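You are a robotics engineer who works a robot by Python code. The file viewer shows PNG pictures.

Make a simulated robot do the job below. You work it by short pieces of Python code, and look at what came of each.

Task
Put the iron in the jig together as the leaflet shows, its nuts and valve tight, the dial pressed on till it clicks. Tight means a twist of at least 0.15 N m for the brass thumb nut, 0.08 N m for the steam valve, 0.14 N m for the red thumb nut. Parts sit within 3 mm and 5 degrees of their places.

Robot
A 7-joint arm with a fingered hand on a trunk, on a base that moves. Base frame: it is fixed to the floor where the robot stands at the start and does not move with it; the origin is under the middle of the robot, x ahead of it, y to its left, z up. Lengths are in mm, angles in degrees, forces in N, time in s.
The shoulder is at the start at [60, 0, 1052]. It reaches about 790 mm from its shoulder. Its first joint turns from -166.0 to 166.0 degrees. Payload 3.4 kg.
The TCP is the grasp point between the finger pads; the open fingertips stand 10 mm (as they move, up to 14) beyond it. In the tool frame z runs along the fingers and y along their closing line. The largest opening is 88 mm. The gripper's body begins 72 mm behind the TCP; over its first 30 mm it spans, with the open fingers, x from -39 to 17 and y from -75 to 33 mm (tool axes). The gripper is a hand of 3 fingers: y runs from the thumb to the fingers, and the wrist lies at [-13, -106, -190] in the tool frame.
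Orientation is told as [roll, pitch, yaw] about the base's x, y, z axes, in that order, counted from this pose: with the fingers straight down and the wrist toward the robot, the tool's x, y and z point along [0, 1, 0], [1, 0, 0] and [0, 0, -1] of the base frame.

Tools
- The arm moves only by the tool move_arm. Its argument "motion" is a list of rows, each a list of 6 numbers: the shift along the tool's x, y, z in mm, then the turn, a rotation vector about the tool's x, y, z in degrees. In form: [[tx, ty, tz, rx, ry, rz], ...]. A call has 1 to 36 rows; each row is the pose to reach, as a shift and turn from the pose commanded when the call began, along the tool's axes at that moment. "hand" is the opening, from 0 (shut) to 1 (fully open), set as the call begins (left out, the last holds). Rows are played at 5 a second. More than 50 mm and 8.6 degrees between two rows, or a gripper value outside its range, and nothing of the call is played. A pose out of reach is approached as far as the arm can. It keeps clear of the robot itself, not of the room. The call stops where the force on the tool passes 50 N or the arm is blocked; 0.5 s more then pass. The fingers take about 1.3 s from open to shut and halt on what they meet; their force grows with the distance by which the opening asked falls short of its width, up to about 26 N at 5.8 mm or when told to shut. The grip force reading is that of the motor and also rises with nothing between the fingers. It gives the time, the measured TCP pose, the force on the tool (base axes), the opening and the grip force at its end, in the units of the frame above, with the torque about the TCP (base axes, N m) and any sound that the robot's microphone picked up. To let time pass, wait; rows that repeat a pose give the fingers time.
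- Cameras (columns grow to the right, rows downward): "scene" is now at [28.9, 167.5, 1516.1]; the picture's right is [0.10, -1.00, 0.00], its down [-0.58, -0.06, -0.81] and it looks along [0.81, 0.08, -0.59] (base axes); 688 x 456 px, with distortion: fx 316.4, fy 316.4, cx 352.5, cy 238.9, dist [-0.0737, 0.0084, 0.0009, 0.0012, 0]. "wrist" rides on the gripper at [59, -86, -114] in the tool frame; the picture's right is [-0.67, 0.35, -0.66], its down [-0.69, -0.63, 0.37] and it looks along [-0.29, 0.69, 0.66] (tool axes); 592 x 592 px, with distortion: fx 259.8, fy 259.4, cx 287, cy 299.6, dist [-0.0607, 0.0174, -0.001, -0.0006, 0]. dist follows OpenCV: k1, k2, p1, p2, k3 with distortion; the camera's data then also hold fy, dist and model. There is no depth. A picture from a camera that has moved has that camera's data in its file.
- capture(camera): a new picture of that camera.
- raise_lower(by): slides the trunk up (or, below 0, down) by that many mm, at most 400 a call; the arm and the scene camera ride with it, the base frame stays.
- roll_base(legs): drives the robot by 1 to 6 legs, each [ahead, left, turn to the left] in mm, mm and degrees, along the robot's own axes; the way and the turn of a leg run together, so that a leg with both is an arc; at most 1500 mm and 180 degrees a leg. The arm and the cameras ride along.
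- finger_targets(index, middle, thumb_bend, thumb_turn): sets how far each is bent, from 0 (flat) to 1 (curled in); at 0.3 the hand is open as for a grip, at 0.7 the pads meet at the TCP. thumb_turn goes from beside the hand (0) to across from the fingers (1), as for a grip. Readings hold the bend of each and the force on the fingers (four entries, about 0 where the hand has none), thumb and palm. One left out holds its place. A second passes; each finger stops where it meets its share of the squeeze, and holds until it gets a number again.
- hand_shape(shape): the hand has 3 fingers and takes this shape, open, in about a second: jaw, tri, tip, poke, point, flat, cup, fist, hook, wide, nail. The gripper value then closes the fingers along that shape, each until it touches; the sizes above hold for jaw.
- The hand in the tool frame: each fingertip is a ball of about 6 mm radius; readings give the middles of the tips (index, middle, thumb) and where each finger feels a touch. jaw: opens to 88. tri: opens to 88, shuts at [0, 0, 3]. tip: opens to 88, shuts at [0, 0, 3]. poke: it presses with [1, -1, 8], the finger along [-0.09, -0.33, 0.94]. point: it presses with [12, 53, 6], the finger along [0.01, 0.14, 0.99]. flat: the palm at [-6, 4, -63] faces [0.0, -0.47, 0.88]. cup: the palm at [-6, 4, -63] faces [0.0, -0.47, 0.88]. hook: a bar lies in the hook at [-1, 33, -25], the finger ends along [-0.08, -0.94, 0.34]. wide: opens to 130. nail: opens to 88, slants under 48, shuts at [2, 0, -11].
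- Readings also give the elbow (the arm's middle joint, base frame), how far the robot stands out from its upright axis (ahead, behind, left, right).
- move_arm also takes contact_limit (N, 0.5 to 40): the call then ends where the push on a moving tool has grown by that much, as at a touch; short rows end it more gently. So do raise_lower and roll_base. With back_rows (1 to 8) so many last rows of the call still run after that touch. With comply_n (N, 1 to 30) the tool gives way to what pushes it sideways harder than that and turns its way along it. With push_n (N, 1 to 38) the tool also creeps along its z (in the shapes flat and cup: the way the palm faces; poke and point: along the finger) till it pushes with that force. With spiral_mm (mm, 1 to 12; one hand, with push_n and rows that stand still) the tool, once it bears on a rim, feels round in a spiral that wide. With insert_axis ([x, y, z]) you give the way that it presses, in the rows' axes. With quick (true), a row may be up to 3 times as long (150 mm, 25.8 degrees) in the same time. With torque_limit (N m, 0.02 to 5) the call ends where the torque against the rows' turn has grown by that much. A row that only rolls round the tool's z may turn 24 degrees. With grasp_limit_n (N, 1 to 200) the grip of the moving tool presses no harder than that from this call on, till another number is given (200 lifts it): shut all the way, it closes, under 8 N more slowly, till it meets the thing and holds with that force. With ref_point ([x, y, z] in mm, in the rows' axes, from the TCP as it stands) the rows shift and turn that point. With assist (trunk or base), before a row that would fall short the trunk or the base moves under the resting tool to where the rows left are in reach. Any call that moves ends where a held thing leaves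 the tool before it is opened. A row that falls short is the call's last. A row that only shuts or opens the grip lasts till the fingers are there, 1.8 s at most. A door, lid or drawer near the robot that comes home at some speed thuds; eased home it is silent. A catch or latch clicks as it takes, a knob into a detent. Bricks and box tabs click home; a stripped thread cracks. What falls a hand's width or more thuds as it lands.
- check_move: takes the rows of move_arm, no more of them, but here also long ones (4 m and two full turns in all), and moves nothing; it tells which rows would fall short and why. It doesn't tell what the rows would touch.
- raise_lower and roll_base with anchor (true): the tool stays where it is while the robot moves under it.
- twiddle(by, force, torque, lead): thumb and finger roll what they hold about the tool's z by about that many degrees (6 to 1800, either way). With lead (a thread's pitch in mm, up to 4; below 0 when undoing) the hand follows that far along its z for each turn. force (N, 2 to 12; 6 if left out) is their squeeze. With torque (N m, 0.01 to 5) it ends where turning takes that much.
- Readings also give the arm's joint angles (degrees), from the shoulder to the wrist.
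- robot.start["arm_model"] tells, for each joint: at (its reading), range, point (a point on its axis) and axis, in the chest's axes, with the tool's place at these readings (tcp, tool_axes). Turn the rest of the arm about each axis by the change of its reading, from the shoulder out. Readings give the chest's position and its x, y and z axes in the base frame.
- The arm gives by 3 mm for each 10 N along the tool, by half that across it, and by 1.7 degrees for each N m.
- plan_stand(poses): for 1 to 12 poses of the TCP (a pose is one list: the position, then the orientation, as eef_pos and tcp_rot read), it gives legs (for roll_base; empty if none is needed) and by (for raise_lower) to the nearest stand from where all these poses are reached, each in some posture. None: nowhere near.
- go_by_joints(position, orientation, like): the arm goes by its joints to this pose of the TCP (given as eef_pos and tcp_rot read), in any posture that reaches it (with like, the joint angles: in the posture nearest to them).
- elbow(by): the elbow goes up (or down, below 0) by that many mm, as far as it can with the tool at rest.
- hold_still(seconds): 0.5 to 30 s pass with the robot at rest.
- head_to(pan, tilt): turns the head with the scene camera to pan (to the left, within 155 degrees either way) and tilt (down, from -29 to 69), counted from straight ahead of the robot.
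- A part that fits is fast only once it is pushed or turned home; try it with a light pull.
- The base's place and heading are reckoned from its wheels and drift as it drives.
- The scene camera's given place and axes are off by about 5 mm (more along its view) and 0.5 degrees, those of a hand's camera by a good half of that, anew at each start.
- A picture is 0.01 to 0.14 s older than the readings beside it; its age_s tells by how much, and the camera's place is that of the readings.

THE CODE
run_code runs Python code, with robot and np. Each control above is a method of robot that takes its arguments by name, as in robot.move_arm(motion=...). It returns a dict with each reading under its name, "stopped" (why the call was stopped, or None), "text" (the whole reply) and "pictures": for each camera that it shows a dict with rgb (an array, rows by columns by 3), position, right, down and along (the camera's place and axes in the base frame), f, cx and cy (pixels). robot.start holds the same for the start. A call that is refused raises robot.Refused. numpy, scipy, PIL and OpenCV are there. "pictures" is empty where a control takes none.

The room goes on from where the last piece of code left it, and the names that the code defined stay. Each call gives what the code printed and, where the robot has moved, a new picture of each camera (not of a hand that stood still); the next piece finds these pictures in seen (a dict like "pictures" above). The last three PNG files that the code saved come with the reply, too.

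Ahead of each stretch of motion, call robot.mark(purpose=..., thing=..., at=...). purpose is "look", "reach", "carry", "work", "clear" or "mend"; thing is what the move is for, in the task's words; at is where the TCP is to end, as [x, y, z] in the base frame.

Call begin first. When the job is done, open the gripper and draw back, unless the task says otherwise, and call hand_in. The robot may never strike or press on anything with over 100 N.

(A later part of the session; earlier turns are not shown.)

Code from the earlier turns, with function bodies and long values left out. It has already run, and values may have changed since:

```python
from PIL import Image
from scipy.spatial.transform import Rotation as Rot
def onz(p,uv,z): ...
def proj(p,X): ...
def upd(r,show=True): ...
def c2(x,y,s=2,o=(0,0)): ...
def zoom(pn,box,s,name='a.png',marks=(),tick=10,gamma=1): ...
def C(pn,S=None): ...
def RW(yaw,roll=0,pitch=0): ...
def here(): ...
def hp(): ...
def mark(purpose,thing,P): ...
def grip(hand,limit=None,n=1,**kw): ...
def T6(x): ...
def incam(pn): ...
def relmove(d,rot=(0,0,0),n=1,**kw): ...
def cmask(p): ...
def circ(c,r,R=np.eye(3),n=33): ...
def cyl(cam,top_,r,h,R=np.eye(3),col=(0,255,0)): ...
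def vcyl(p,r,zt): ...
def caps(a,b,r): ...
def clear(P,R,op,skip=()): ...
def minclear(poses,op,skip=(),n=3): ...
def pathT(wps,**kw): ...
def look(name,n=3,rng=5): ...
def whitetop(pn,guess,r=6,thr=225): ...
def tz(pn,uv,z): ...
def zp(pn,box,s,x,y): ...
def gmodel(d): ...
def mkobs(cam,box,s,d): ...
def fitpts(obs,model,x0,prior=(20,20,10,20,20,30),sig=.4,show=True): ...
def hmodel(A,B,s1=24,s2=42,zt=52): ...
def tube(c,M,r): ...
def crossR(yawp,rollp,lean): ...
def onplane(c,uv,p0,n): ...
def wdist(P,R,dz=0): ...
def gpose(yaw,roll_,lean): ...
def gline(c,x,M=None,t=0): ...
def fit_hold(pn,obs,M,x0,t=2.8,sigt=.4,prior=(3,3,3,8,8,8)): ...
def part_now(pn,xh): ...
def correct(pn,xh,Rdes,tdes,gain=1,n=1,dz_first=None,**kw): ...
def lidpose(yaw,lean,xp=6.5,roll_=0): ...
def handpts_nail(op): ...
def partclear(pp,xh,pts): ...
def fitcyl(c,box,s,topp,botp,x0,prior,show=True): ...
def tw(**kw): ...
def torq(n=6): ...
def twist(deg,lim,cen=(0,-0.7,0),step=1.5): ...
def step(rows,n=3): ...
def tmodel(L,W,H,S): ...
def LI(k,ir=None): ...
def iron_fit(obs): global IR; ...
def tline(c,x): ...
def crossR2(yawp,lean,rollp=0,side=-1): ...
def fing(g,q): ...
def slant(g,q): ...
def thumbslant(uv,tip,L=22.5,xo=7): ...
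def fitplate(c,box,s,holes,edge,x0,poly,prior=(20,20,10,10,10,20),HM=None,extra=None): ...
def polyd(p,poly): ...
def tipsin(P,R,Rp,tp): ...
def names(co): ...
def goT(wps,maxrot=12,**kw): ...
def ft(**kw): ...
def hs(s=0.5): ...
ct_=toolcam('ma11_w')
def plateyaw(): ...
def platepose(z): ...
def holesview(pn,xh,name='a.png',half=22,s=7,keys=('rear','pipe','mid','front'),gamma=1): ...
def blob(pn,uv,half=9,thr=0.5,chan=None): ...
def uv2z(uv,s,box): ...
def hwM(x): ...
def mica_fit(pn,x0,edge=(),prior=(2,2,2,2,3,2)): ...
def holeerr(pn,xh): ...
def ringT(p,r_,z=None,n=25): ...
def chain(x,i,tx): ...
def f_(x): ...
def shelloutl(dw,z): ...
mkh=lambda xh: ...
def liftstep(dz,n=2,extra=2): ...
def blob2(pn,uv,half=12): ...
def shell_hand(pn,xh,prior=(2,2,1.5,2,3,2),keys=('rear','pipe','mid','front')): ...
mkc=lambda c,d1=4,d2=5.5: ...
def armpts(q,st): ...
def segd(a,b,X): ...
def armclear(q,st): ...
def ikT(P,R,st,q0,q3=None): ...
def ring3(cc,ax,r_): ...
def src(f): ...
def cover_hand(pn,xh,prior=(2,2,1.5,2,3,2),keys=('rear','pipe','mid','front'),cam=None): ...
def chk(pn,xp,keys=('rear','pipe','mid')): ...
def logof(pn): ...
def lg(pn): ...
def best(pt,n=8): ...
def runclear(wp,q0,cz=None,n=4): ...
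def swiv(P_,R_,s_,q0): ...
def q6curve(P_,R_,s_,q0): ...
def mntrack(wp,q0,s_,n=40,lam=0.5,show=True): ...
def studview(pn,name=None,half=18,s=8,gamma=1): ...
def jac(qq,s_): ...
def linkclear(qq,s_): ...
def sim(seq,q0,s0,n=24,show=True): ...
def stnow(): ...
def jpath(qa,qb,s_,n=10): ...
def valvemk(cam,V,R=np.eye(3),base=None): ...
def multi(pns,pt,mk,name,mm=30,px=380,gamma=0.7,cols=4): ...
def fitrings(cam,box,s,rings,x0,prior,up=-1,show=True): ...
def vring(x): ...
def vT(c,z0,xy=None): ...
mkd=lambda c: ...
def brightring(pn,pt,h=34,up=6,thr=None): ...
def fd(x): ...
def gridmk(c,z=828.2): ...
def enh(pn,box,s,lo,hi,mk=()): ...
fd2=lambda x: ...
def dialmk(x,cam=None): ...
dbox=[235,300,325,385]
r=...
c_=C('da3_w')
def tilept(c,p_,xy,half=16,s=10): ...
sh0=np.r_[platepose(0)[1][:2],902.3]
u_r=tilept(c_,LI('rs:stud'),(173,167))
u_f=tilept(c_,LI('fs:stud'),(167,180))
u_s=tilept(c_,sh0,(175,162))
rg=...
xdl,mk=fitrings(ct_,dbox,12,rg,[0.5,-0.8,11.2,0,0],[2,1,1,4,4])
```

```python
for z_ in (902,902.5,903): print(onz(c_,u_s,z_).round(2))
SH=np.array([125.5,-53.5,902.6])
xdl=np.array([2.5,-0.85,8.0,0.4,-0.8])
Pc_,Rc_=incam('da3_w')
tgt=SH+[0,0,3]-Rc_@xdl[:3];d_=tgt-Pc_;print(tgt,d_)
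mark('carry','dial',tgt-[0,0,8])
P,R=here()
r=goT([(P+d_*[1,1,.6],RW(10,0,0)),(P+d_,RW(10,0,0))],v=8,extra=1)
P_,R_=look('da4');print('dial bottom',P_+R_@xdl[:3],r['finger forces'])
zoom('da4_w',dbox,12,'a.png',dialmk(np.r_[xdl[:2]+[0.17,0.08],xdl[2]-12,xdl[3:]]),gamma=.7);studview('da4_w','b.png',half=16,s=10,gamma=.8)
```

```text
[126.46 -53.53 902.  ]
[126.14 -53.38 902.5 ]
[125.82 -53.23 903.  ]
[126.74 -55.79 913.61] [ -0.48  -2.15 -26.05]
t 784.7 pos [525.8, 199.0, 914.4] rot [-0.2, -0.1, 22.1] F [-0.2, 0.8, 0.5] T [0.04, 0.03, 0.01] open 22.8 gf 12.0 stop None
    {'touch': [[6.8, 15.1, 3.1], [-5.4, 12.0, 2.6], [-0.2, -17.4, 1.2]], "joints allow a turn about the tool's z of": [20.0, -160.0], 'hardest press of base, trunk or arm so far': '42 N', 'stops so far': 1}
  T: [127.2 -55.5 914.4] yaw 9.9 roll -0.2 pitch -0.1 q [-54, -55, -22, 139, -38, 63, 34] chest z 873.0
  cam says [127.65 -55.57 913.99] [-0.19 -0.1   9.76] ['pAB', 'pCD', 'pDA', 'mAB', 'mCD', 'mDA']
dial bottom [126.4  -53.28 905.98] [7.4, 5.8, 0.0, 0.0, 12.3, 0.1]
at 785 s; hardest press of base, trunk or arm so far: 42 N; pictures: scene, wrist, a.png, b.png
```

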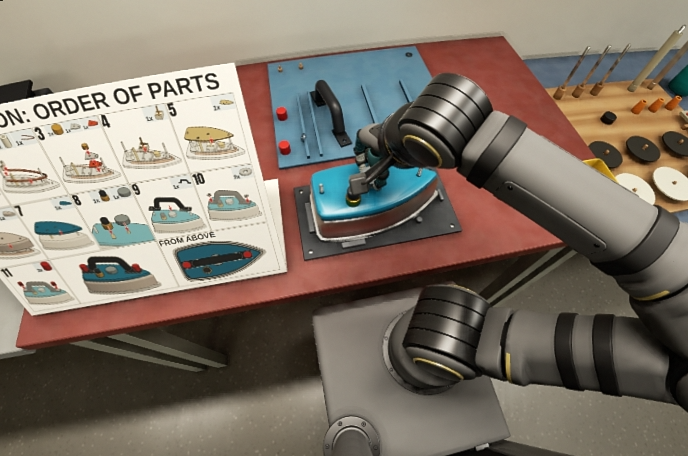

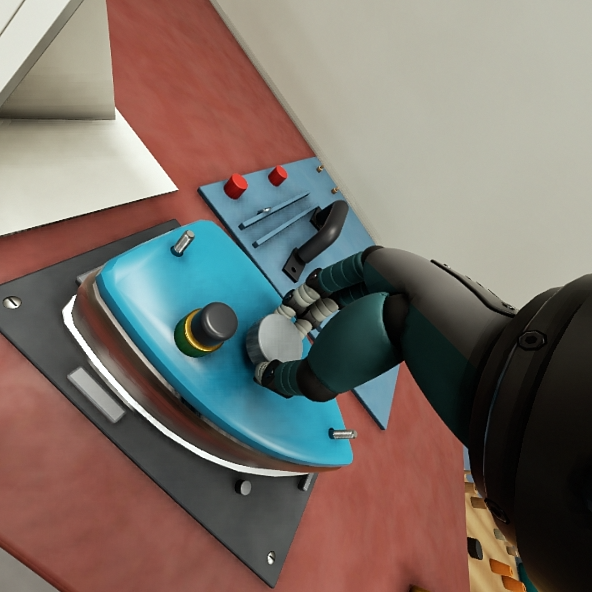

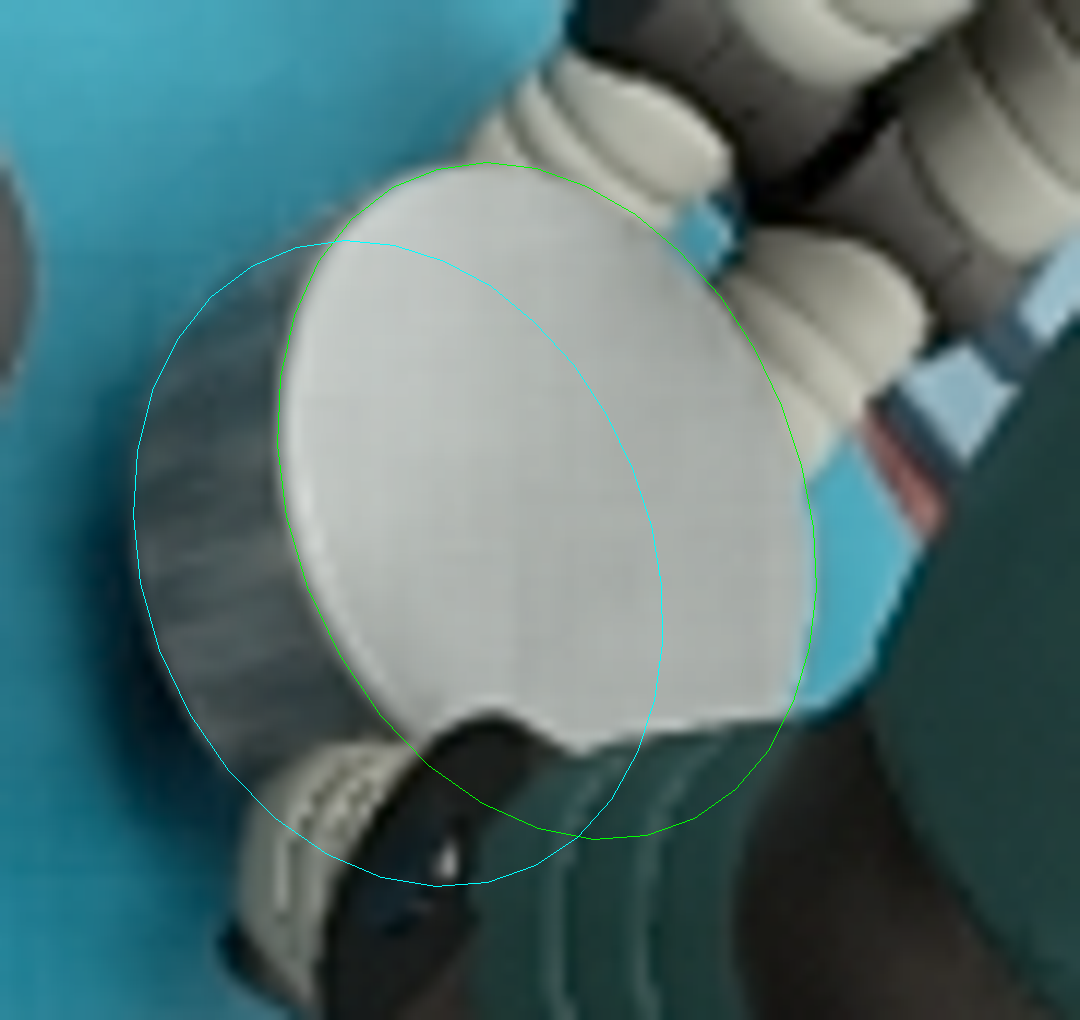

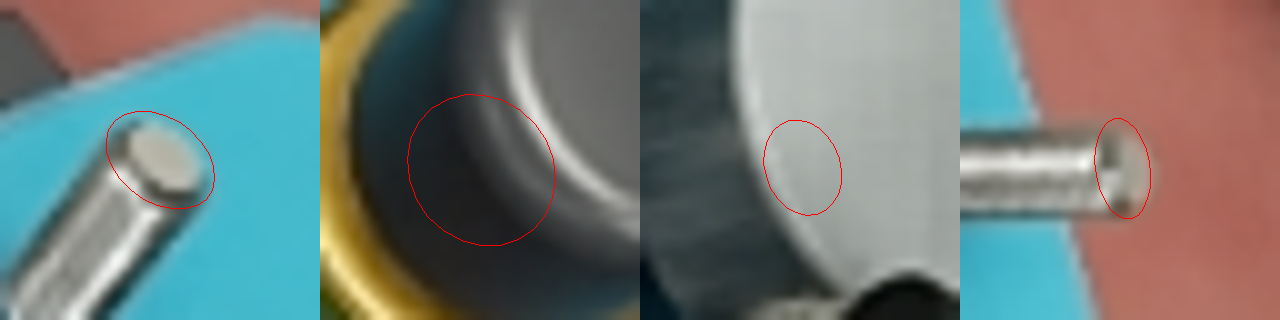

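```python
P,R=here();dl=R.T@np.array([-0.8,0,0.]);dz=R.T@np.array([0,0,-1.])
rows=[list(map(float,np.r_[dl+dz*k,0,0,0])) for k in (1,2,3,4,5,6,7,8)]
r=upd(robot.move_arm(motion=rows,contact_limit=3));hp();print(r['stopped'],r['contact_force'],r['fingertips'],r['finger forces'],r.get('sound'))
P_,R_=look('da5');print('dial bottom',P_+R_@xdl[:3])
zoom('da5_w',dbox,12,'a.png',dialmk(np.r_[xdl[:2]+[0.17,0.08],xdl[2]-12,xdl[3:]]),gamma=.7)
```

```text
t 786.7 pos [523.2, 199.0, 907.3] rot [-0.2, -0.1, 22.1] F [-0.1, 1.0, -0.3] T [-0.02, -0.01, 0.04] open 23.3 gf 12.4 stop None
    {'touch': [[6.1, 14.9, 2.8], [-5.0, 12.8, 3.2], [0.9, -17.5, 2.0]], "joints allow a turn about the tool's z of": [20.0, -190.0], 'hardest press of base, trunk or arm so far': '42 N', 'stops so far': 1}
  T: [124.7 -55.  907.3] yaw 9.9 roll -0.2 pitch -0.1 q [-54, -56, -22, 140, -39, 62, 34] chest z 873.0
None [-0.1, 1.0, -0.3] [[7.6, 17.9, 4.7], [-7.3, 16.5, 3.3], [0.9, -21.4, 1.1]] [7.5, 6.5, 0.1, 0.0, 11.9, 0.0] None
  cam says [126.32 -55.16 907.47] [-0.29 -0.11  9.73] ['pAB', 'pCD', 'pDA', 'mAB', 'mCD', 'mDA']
dial bottom [125.08 -52.88 899.45]
at 787 s; hardest press of base, trunk or arm so far: 42 N; pictures: scene, wrist, a.png
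```

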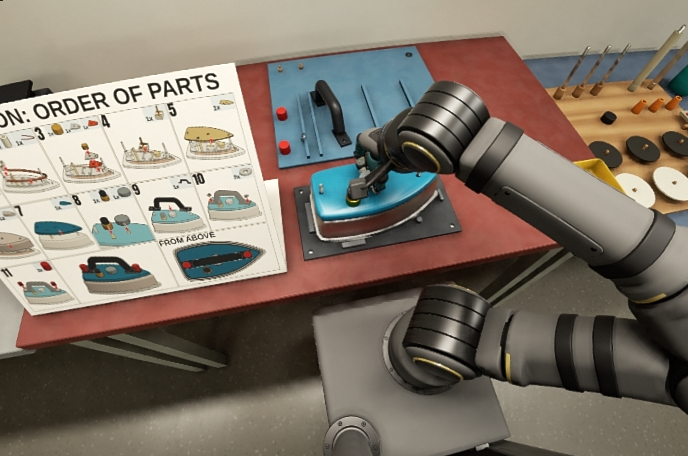

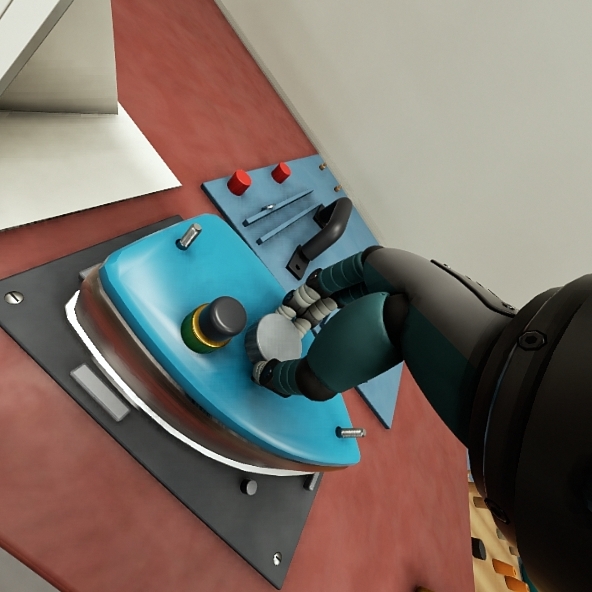

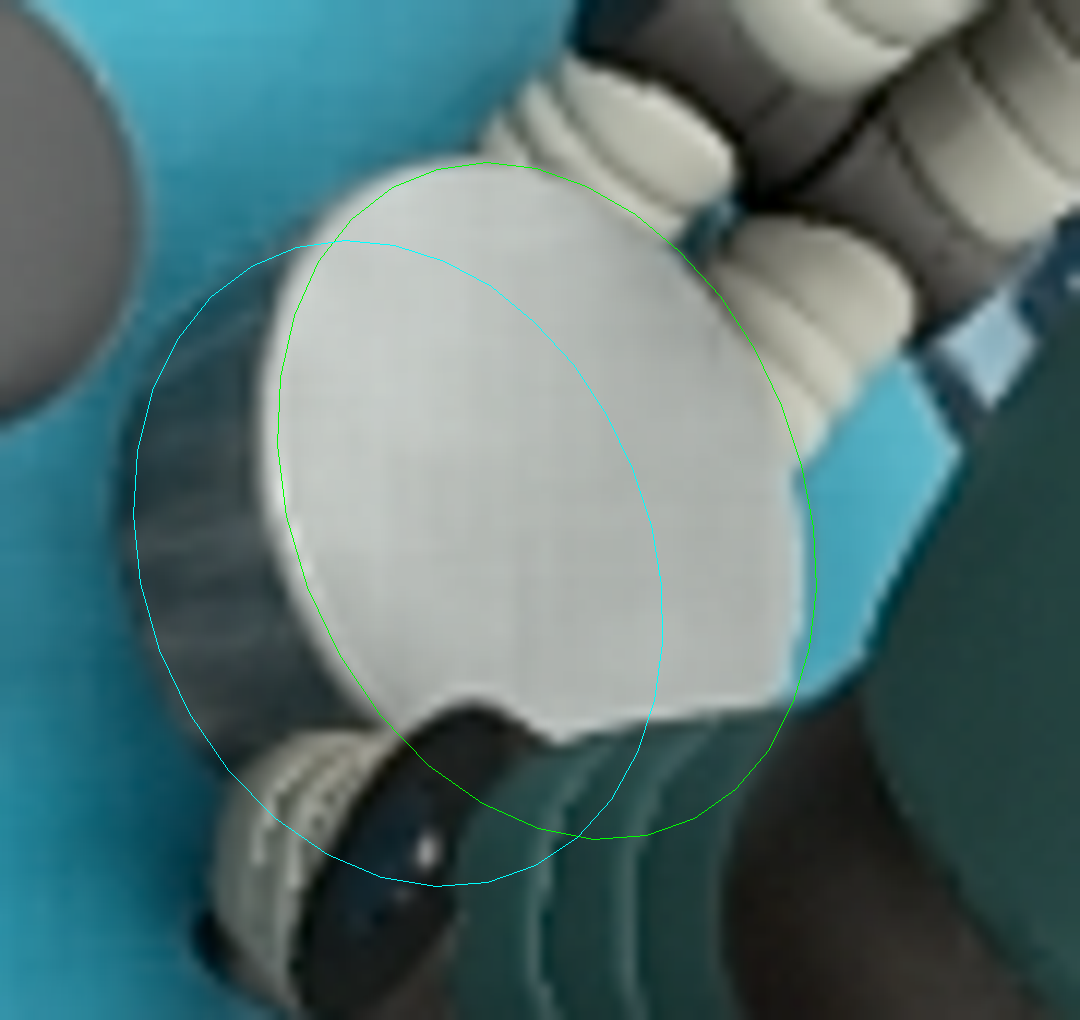

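```python
mark('work','dial',(126.3,-55.2,903.5))
rows=[[0,0,k*0.8,0,0,0] for k in range(1,7)]
r=upd(robot.move_arm(motion=rows,contact_limit=9));hp();print(r['text'])
P_,R_=look('da6');print('dial bottom',P_+R_@xdl[:3])
zoom('da6_w',dbox,12,'a.png',dialmk(np.r_[xdl[:2]+[0.17,0.08],xdl[2]-12,xdl[3:]]),gamma=.7)
```

```text
t 788.2 pos [524.5, 197.9, 905.9] rot [-0.1, -0.3, 22.1] F [-0.5, 0.5, 7.0] T [0.03, 0.0, -0.02] open 23.7 gf 12.2 stop None
    {'touch': [[7.3, 14.9, 3.6], [-5.3, 12.2, 2.3], [0.8, -17.6, 1.9]], "joints allow a turn about the tool's z of": [20.0, -190.0], 'hardest press of base, trunk or arm so far': '42 N', 'stops so far': 1}
  T: [125.7 -56.3 905.9] yaw 9.9 roll -0.1 pitch -0.3 q [-54, -56, -23, 140, -39, 61, 34] chest z 873.1
time: 788.2
eef_pos: [524.5, 197.9, 905.9]
tcp_rot: [-0.1, -0.3, 22.1]
contact_force: [-0.5, 0.5, 7.0]
ft_torque: [0.03, 0.0, -0.02]
opening: 23.7
grasp_force: 12.2
shape: tri
bend: [0.59, 0.62, 0.57, 1.0]
finger forces: [9.4, 5.2, 0.0, 0.0, 13.5, 0.0]
fingertips: [[6.6, 17.5, 3.6], [-7.8, 15.5, 3.0], [0.4, -21.5, 1.5]]
touch: [[7.3, 14.9, 3.6], [-5.3, 12.2, 2.3], [0.8, -17.6, 1.9]]
joint angles: [-53.6, -55.8, -22.8, 140.3, -38.8, 61.3, 34.4]
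elbow: [236.0, -85.0, 1043.4]
joints allow a turn about the tool's z of: [20.0, -190.0]
trunk travel left (down, up): [-346.0, 244.0]
robot x, y, heading: [243.6, 83.4, 12.8]
stands out: [351.0, 277.0, 274.0, 265.0]
chest position: [240.6, 84.1, 873.1]
chest axes: [[0.9758, 0.2189, 0.0013], [-0.2189, 0.9758, -0.0004], [-0.0013, 0.0001, 1.0]]
head pan, tilt: [-11.9, 62.1]
hardest press of base, trunk or arm so far: 42 N
stops so far: 1
  cam says [126.73 -55.91 906.2 ] [-0.09 -0.31  9.77] ['pAB', 'pCD', 'pDA', 'mAB', 'mCD', 'mDA']
dial bottom [125.52 -53.6  898.19]
at 788 s; hardest press of base, trunk or arm so far: 42 N; pictures: scene, wrist, a.png
```

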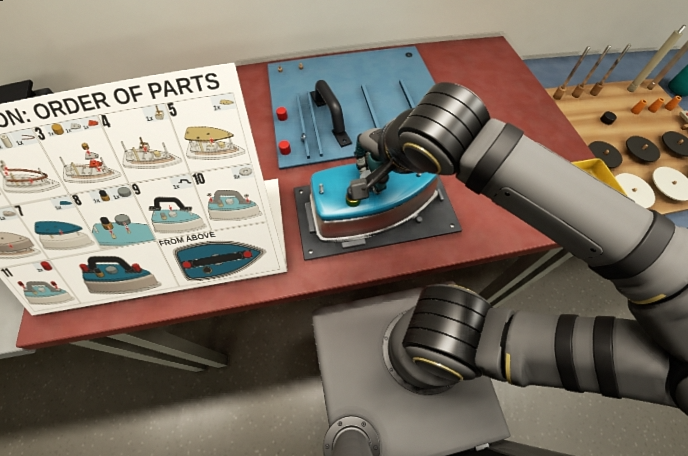

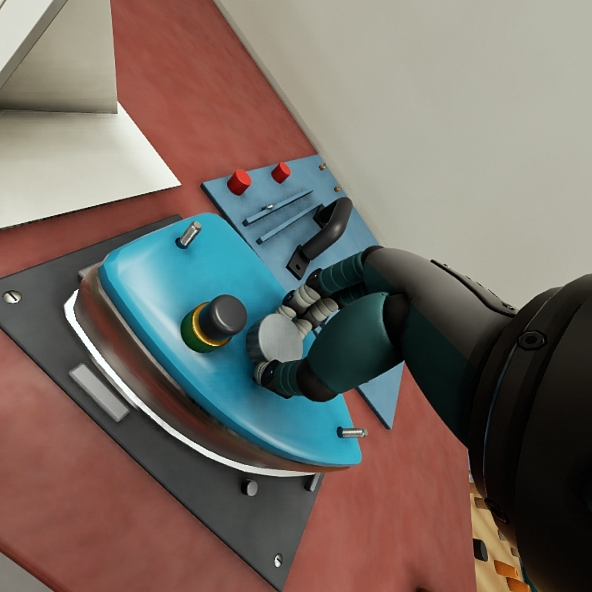

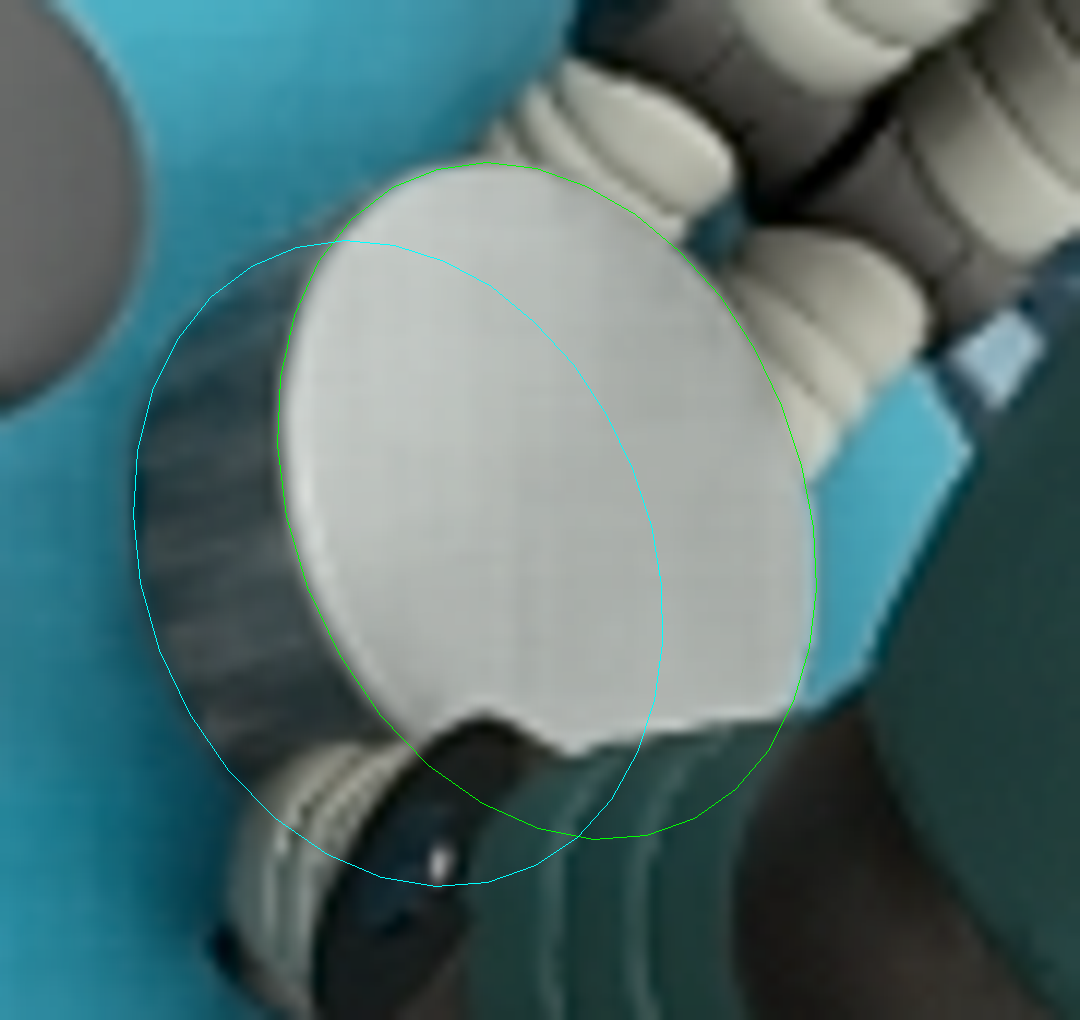

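```python
r=grip(0,limit=200,n=2);print(r['contact_force'],r.get('sound'),r.get('touch'))
for i in range(3):
    r=upd(robot.move_arm(motion=[[0,0,0.7,0,0,0],[0,0,1.4,0,0,0]]));hp();print(r['contact_force'],r['fingertips'],r['finger forces'],r.get('touch'),[l for l in r['text'].split('\n') if 'sound' in l or 'click' in l or 'heard' in l])
    if 'click' in r['text']: break
P_,R_=look('da7');print('dial bottom',P_+R_@xdl[:3])
zoom('da7_w',dbox,12,'a.png',dialmk(np.r_[xdl[:2]+[0.17,0.08],xdl[2]-12,xdl[3:]]),gamma=.7)
```

```text
t 788.9 pos [524.7, 197.9, 905.7] rot [-0.1, -0.3, 22.1] F [-0.5, -1.3, 6.9] T [0.01, -0.02, 0.02] open 20.3 gf 26.2 stop None
    {'mean force': [-1.01, -0.27, 7.05], 'touch': [[6.9, 13.6, 4.0], [-6.1, 11.9, 2.6], [0.4, -17.3, 1.9]], "joints allow a turn about the tool's z of": [20.0, -190.0], 'hardest press of base, trunk or arm so far': '42 N', 'stops so far': 1}
  tips [[9.1, 16.9, 2.5], [-8.8, 15.3, 3.2], [0.1, -20.1, 1.7]] ff [15.6, 9.8, 0.0, 0.0, 26.4, 0.0]
[-0.5, -1.3, 6.9] None [[6.9, 13.6, 4.0], [-6.1, 11.9, 2.6], [0.4, -17.3, 1.9]]
t 789.5 pos [524.5, 198.0, 905.7] rot [-0.1, -0.4, 22.1] F [0.9, -1.2, 11.5] T [0.03, -0.01, -0.01] open 20.3 gf 25.8 stop None
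    {'touch': [[6.9, 15.2, 3.7], [-6.9, 11.8, 2.4], [1.3, -17.6, 2.4]], "joints allow a turn about the tool's z of": [20.0, -200.0], 'hardest press of base, trunk or arm so far': '42 N', 'stops so far': 1}
  T: [125.7 -56.2 905.7] yaw 9.9 roll -0.1 pitch -0.4 q [-54, -56, -23, 140, -39, 61, 34] chest z 873.2
[0.9, -1.2, 11.5] [[9.1, 16.9, 2.5], [-8.8, 15.3, 3.2], [0.1, -20.1, 1.7]] [17.3, 10.1, 0.0, 0.0, 28.9, 0.0] [[6.9, 15.2, 3.7], [-6.9, 11.8, 2.4], [1.3, -17.6, 2.4]] []
t 790.1 pos [524.7, 198.0, 905.6] rot [0.0, -0.4, 22.1] F [-1.5, -1.4, 17.4] T [-0.06, 0.11, 0.04] open 20.3 gf 26.1 stop None
    {'touch': [[6.7, 15.7, 3.9], [-6.0, 12.5, 2.7], [1.3, -17.7, 2.4]], "joints allow a turn about the tool's z of": [20.0, -200.0], 'hardest press of base, trunk or arm so far': '42 N', 'stops so far': 1}
  T: [125.9 -56.3 905.6] yaw 9.9 roll -0.0 pitch -0.4 q [-54, -56, -23, 140, -39, 61, 34] chest z 873.4
[-1.5, -1.4, 17.4] [[9.1, 16.9, 2.5], [-8.8, 15.3, 3.2], [0.1, -20.1, 1.7]] [18.0, 9.7, 0.0, 0.1, 33.8, 0.0] [[6.7, 15.7, 3.9], [-6.0, 12.5, 2.7], [1.3, -17.7, 2.4]] []
t 790.5 pos [524.7, 198.1, 905.5] rot [0.0, -0.4, 22.1] F [-0.1, -1.0, 18.8] T [-0.01, 0.09, 0.01] open 20.3 gf 25.8 stop None
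    {'touch': [[6.7, 15.8, 3.5], [-6.8, 11.7, 2.7], [0.7, -17.6, 3.8]], "joints allow a turn about the tool's z of": [20.0, -200.0], 'hardest press of base, trunk or arm so far': '42 N', 'stops so far': 1}
  T: [125.9 -56.2 905.5] yaw 9.9 roll -0.0 pitch -0.4 q [-54, -56, -23, 140, -39, 61, 34] chest z 873.4
[-0.1, -1.0, 18.8] [[9.1, 16.9, 2.5], [-8.8, 15.3, 3.2], [0.1, -20.1, 1.7]] [19.5, 10.1, 0.0, 0.0, 35.0, 0.1] [[6.7, 15.8, 3.5], [-6.8, 11.7, 2.7], [0.7, -17.6, 3.8]] []
  cam says [127.09 -55.67 905.76] [ 0.01 -0.41  9.76] ['pAB', 'pCD', 'pDA', 'mAB', 'mCD', 'mDA']
dial bottom [125.89 -53.34 897.76]
at 791 s; hardest press of base, trunk or arm so far: 42 N; pictures: scene, wrist, a.png
```

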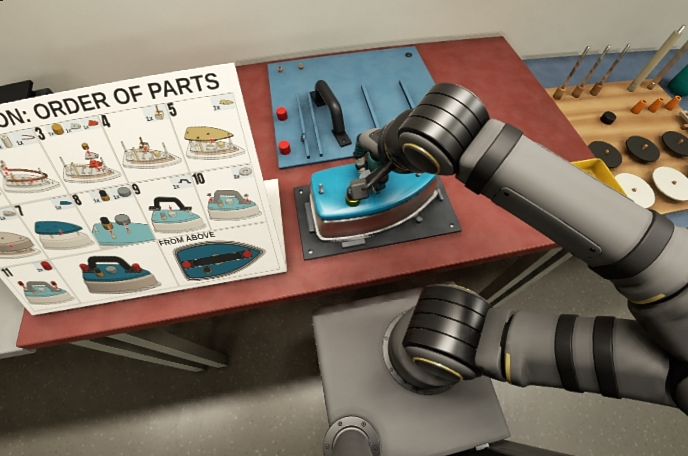

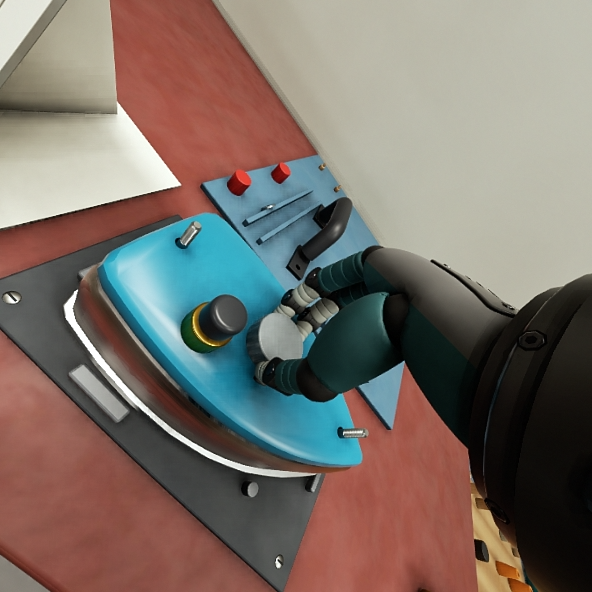

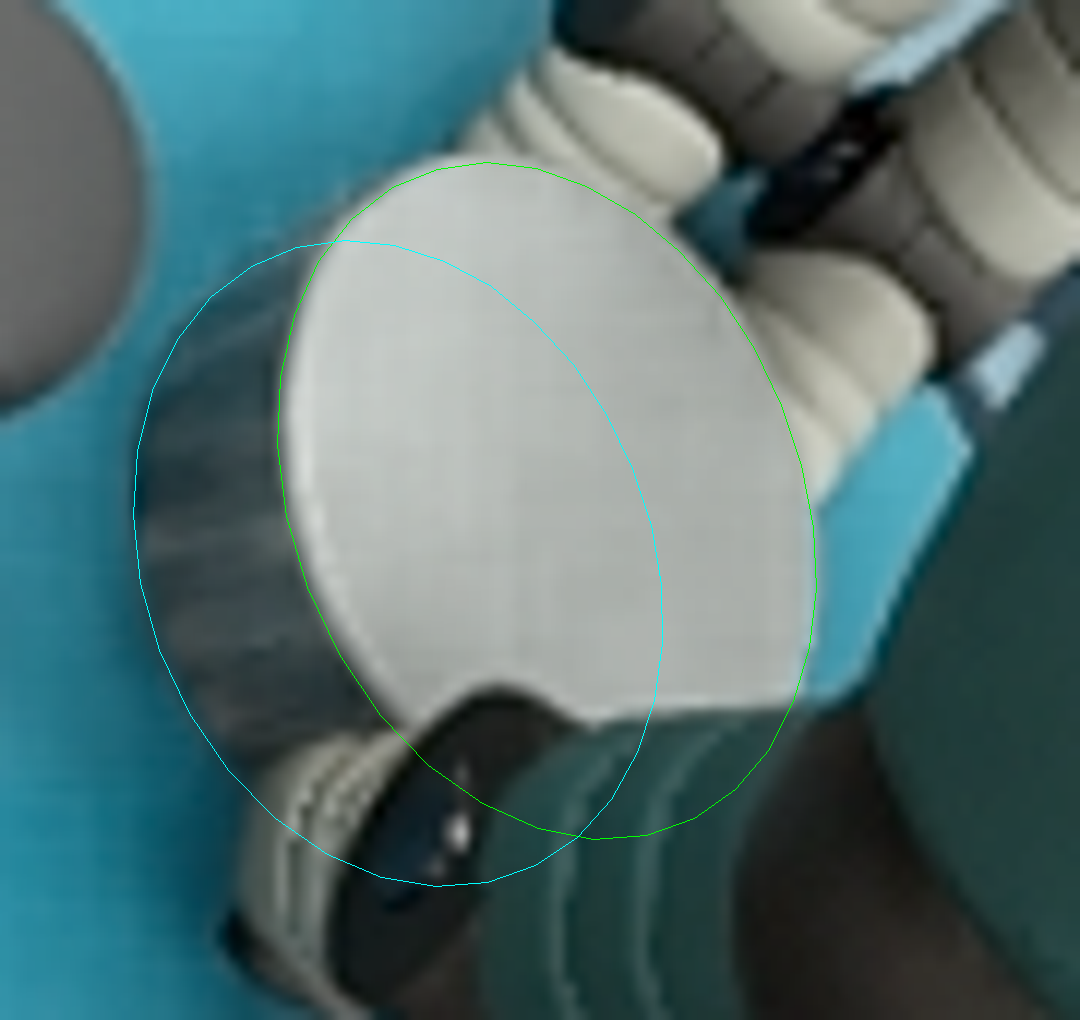

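```python
r=upd(robot.move_arm(motion=[[0,0,-3,0,0,0],[0,0,-6,0,0,0]]));print(r['contact_force'])
mark('work','dial',(125.6,-53.4,918))
P,R=here();dl=R.T@np.array([-1.5,2.3,0])
r=upd(robot.move_arm(motion=[[0]*6,[0]*6,[0,0,-4,0,0,0],[dl[0]/2,dl[1]/2,-12,0,0,0],[dl[0],dl[1],-19,0,0,0]],hand=0.48));hp()
r=grip(0.0,limit=8,n=1)
P_,R_=look('da8')
c_=C('da8_w');zoom('da8_w',[215,295,325,395],10,'a.png',cyl(c_,np.array([125.6,-53.4,910]),16.8,12),gamma=.7)
```

```text
t 791.3 pos [524.9, 198.1, 905.7] rot [-0.1, -0.2, 22.2] F [-1.2, -0.2, 4.9] T [0.03, 0.01, 0.02] open 19.9 gf 26.3 stop None
    {'touch': [[6.8, 14.0, 3.9], [-7.1, 12.8, 3.3], [-0.4, -17.1, 2.2]], "joints allow a turn about the tool's z of": [20.0, -190.0], 'hardest press of base, trunk or arm so far': '42 N', 'stops so far': 1}
[-1.2, -0.2, 4.9]
t 794.2 pos [522.9, 200.2, 921.9] rot [-0.2, -0.1, 22.2] F [-0.7, 0.8, -0.7] T [-0.02, -0.01, -0.03] open 42.4 gf 0.0 stop None
    {"joints allow a turn about the tool's z of": [20.0, -150.0], 'heard': 'snap', 'hardest press of base, trunk or arm so far': '42 N', 'stops so far': 1}
  T: [124.6 -53.8 921.9] yaw 10.0 roll -0.2 pitch -0.1 q [-54, -55, -21, 137, -37, 64, 34] chest z 873.3
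t 796.4 pos [522.9, 200.3, 922.0] rot [-0.2, -0.1, 22.2] F [0.4, -1.0, 0.3] T [0.02, 0.0, 0.0] open 0.1 gf 7.6 stop None
    {'mean force': [0.09, 0.04, -0.06], "joints allow a turn about the tool's z of": [20.0, -150.0], 'hardest press of base, trunk or arm so far': '42 N', 'stops so far': 1}
  tips [[7.0, 2.1, 3.6], [-7.6, 0.8, 1.2], [-0.2, -3.8, 2.0]] ff [0.0, 0.0, 0.0, 0.0, 0.1, 0.0]
  cam says [125.42 -53.36 922.14] [-0.22 -0.12  9.75] ['pAB', 'pCD', 'pDA', 'mAB', 'mCD', 'mDA']
at 796 s; hardest press of base, trunk or arm so far: 42 N; pictures: scene, wrist, a.png
```

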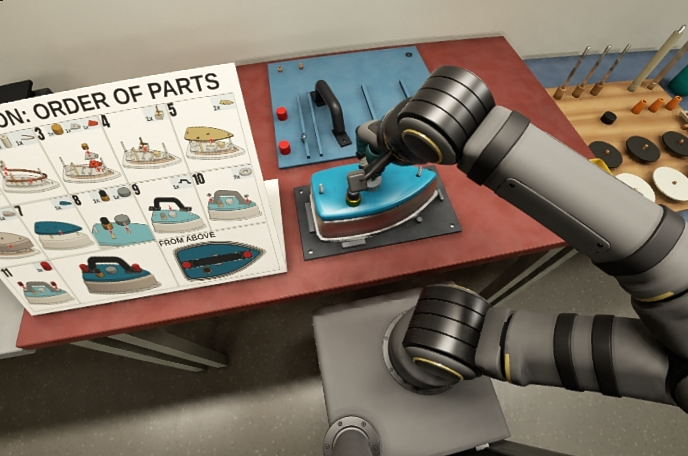

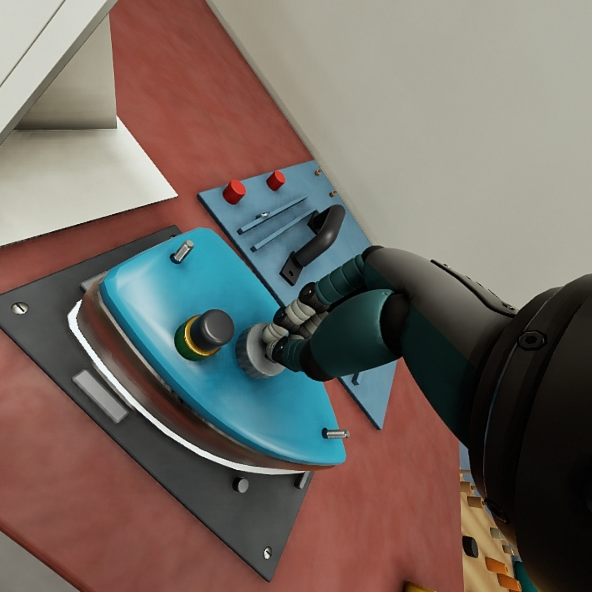

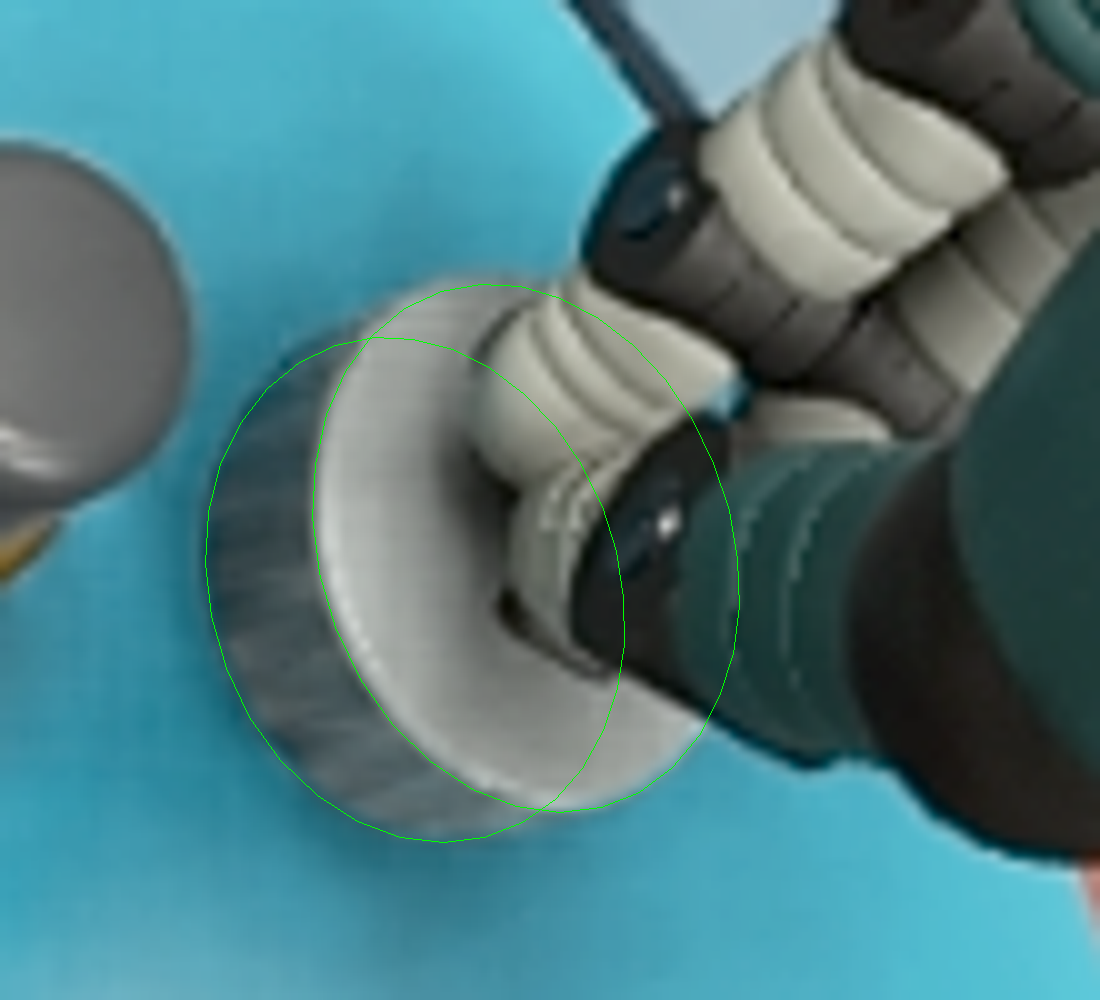

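```python
mark('work','dial',(125.4,-53.4,918))
rows=[[0,0,k*1.2,0,0,0] for k in range(1,11)]
r=upd(robot.move_arm(motion=rows,contact_limit=18));hp();print(r['fingertips'],r['finger forces'],r.get('touch'))
P_,R_=look('da9')
c_=C('da9_w');zoom('da9_w',[215,295,325,395],10,'a.png',cyl(c_,np.array([125.6,-53.4,910]),16.8,12),gamma=.7)
```

```text
t 799.1 pos [523.8, 200.8, 919.6] rot [0.0, -0.6, 22.1] F [-0.5, 0.5, 2.3] T [-0.01, 0.0, 0.0] open 0.1 gf 8.0 stop stopped in row 10: the force on the tool changed by as much as was asked; the commanded pose now lies on the row's line, as far along as the tool got
    {"joints allow a turn about the tool's z of": [10.0, -160.0], 'hardest press of base, trunk or arm so far': '42 N', 'stops so far': 1, 'stopped in row 10': "the force on the tool changed by as much as was asked; the commanded pose now lies on the row's line, as far along as the tool got"}
  T: [125.6 -53.4 919.6] yaw 9.9 roll -0.0 pitch -0.6 q [-53, -55, -21, 138, -37, 63, 34] chest z 873.1
[[6.8, 1.2, 3.3], [-6.9, 1.4, 2.9], [-0.2, -3.8, 2.0]] [0.0, 0.0, 0.0, 0.0, 0.0, 0.0] None
  cam says [125.72 -52.8  920.04] [-0.06 -0.58  9.78] ['pAB', 'pCD', 'pDA', 'mAB', 'mCD', 'mDA']
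at 799 s; hardest press of base, trunk or arm so far: 42 N; pictures: scene, wrist, a.png
```

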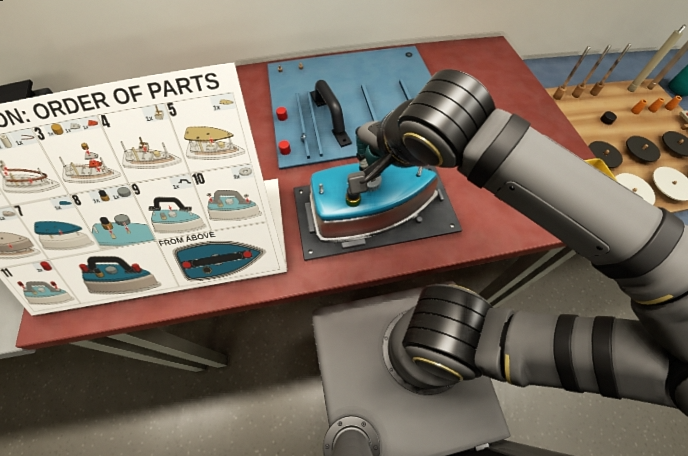

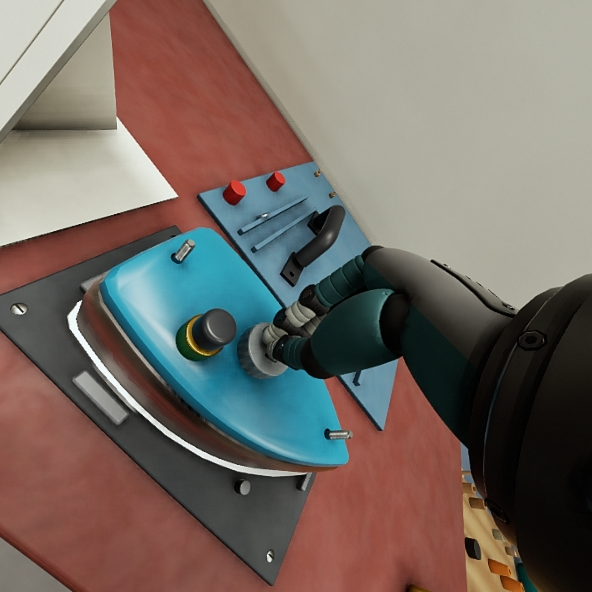

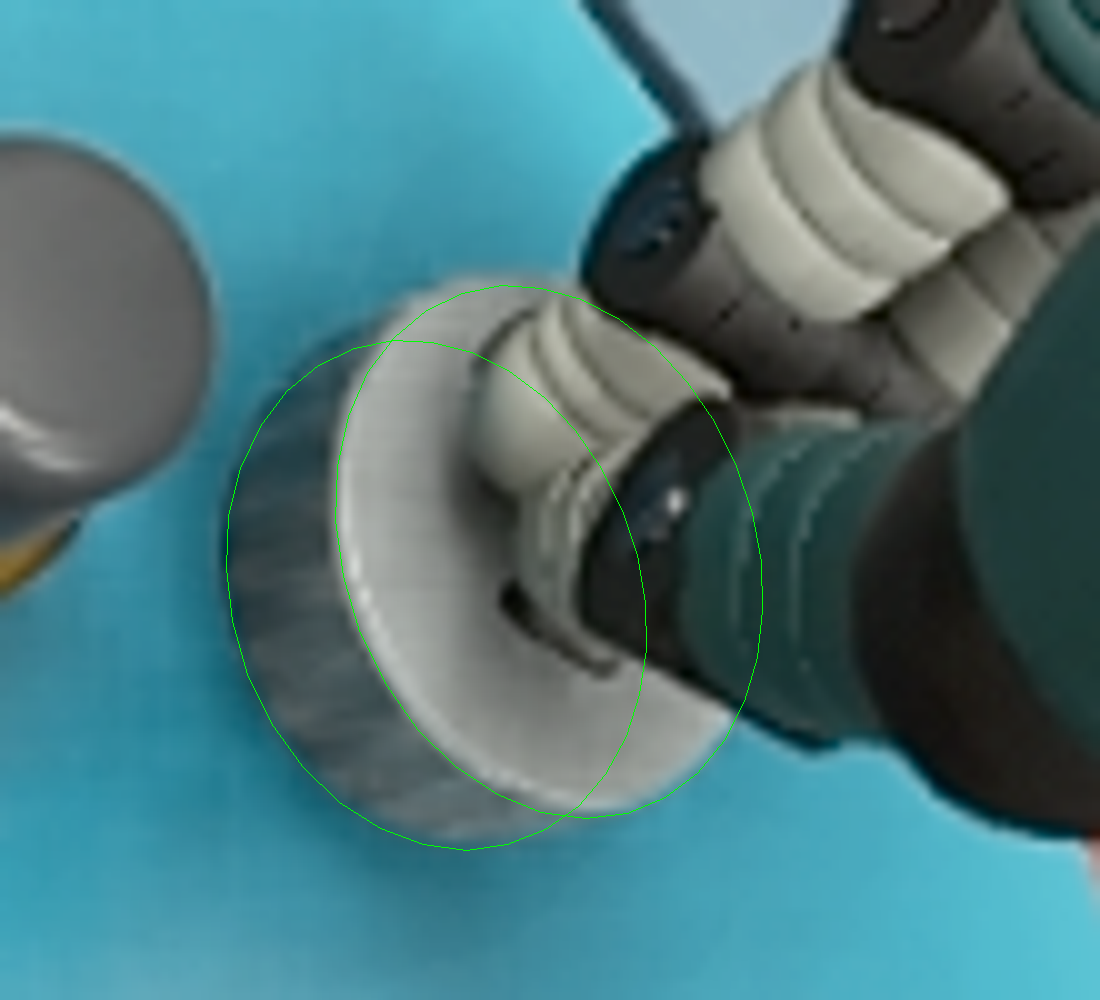

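```python
mark('work','dial',(126.3,-53.6,907.8))
r=upd(robot.move_arm(motion=[[0,0,-2,0,0,0],[0,0,-3,0,0,0],[0,0,-3,0,0,0],[0,0,-3,0,0,0],[0,0,-3,0,0,0]],hand=0.5),False);print(r['opening'],r['fingertips'])
P,R=here();tg=np.array([126.6,-53.6,908.0])+(P-incam('da9_w')[0]-[0,0,3])*[1,1,0]
r=goT([(np.r_[tg[:2],914],RW(10,0,0)),(tg,RW(10,0,0))],v=6,contact_limit=3)
print(r['stopped'],r['fingertips'],r['finger forces'])
r=grip(0,limit=6,n=2);print(r.get('touch'))
r=hs(0.5)
P_,R_=look('db0')
```

```text
42.6 [[7.3, 27.5, 3.7], [-7.2, 28.1, 3.6], [0.0, -29.6, 3.8]]
t 801.5 pos [523.2, 200.7, 909.5] rot [0.1, -0.1, 22.1] F [0.7, -0.1, 0.8] T [0.0, -0.03, -0.02] open 42.9 gf 0.1 stop None
    {"joints allow a turn about the tool's z of": [10.0, -190.0], 'hardest press of base, trunk or arm so far': '42 N', 'stops so far': 1}
  T: [125.  -53.3 909.5] yaw 9.9 roll 0.1 pitch -0.1 q [-53, -55, -22, 140, -37, 61, 34] chest z 873.3
None [[7.3, 27.5, 3.7], [-8.2, 28.8, 3.9], [0.0, -29.6, 3.8]] [0.1, 0.0, 0.0, 0.0, 0.0, 0.1]
t 803.1 pos [523.2, 200.6, 909.2] rot [0.1, -0.1, 22.1] F [1.2, 0.0, 0.9] T [0.01, 0.01, -0.01] open 25.9 gf 4.9 stop None
    {'mean force': [0.01, -0.2, 0.08], 'touch': [[5.5, 15.4, 2.2], [-5.6, 14.8, 1.0], [1.2, -17.0, 1.9]], "joints allow a turn about the tool's z of": [10.0, -190.0], 'hardest press of base, trunk or arm so far': '42 N', 'stops so far': 1}
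  tips [[6.4, 19.5, 3.5], [-8.2, 19.3, 3.2], [-0.1, -21.3, 2.7]] ff [2.8, 2.0, 0.1, 0.1, 4.2, 0.0]
[[5.5, 15.4, 2.2], [-5.6, 14.8, 1.0], [1.2, -17.0, 1.9]]
t 803.6 pos [523.2, 200.6, 909.2] rot [0.1, -0.1, 22.1] F [-0.3, 0.3, -0.2] T [-0.02, 0.01, 0.03] open 26.3 gf 5.2 stop None
    {'mean force': [0.07, -0.47, 0.23], 'touch': [[6.0, 15.2, 1.8], [-5.6, 14.8, 1.9], [1.0, -17.1, 1.4]], 'hardest press of base, trunk or arm so far': '42 N', 'stops so far': 1}
   [[6.4, 19.5, 3.5], [-8.2, 19.3, 3.2], [-0.1, -21.3, 2.7]] [0.58, 0.58, 0.57, 1.0] [2.8, 2.1, 0.0, 0.0, 4.8, 0.0]
  cam says [125.76 -53.3  907.97] [ 0.13 -0.11  9.78] ['pAB', 'pCD', 'pDA', 'mAB', 'mCD', 'mDA']
at 804 s; hardest press of base, trunk or arm so far: 42 N; pictures: scene, wrist
```

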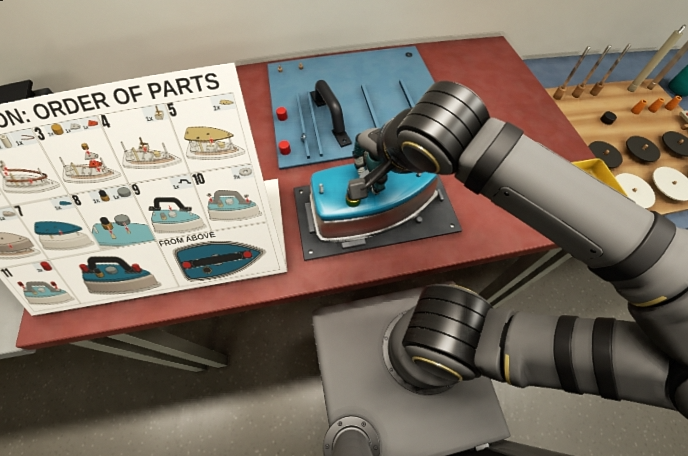

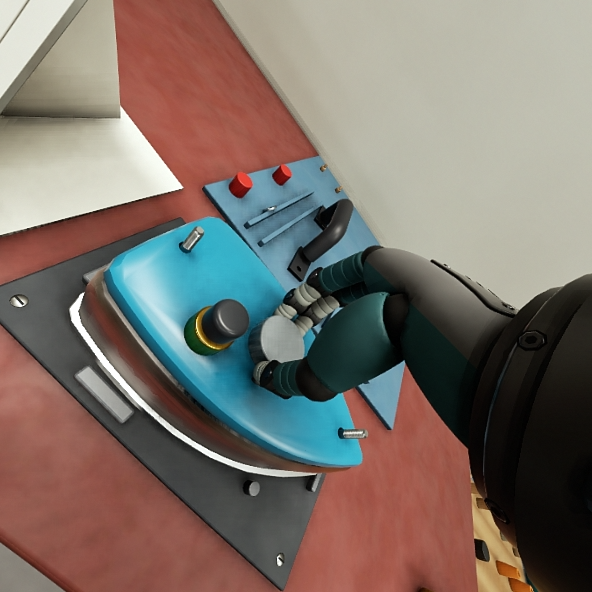

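```python
r=upd(robot.move_arm(motion=[[0,0,-0.7*k,0,0,0] for k in range(1,6)]+[[0,0,-3.5,0,0,0]]*3));hp();print(r['finger forces'],r.get('touch'))
P_,R_=look('db1')
o=Image.new('RGB',(1600,800))
for i,pn in enumerate(['db0_w','db1_w']):
    o.paste(zoom(pn,[225,290,325,390],8,None,cyl(C(pn),np.array([125.6,-53.2,910]),16.8,12),gamma=.7),(i*800,0))
o.save('a.png')
```

```text
t 805.4 pos [523.7, 198.5, 908.7] rot [0.1, -0.1, 22.1] F [-0.9, 1.9, -2.8] T [-0.04, -0.01, 0.03] open 25.7 gf 6.0 stop None
    {'mean force': [0.0, 1.84, -3.37], 'touch': [[5.5, 14.6, 2.1], [-5.9, 14.8, 1.7], [0.9, -17.1, 2.5]], "joints allow a turn about the tool's z of": [10.0, -160.0], 'hardest press of base, trunk or arm so far': '42 N', 'stops so far': 1}
  T: [125.  -55.6 908.7] yaw 9.9 roll 0.1 pitch -0.1 q [-53, -55, -22, 140, -37, 62, 34] chest z 873.3
[3.9, 2.2, 0.1, 0.1, 5.6, 0.1] [[5.5, 14.6, 2.1], [-5.9, 14.8, 1.7], [0.9, -17.1, 2.5]]
  cam says [125.43 -54.28 909.56] [ 0.15 -0.13  9.8 ] ['pAB', 'pCD', 'pDA', 'mAB', 'mCD', 'mDA']
at 805 s; hardest press of base, trunk or arm so far: 42 N; pictures: scene, wrist, a.png
```

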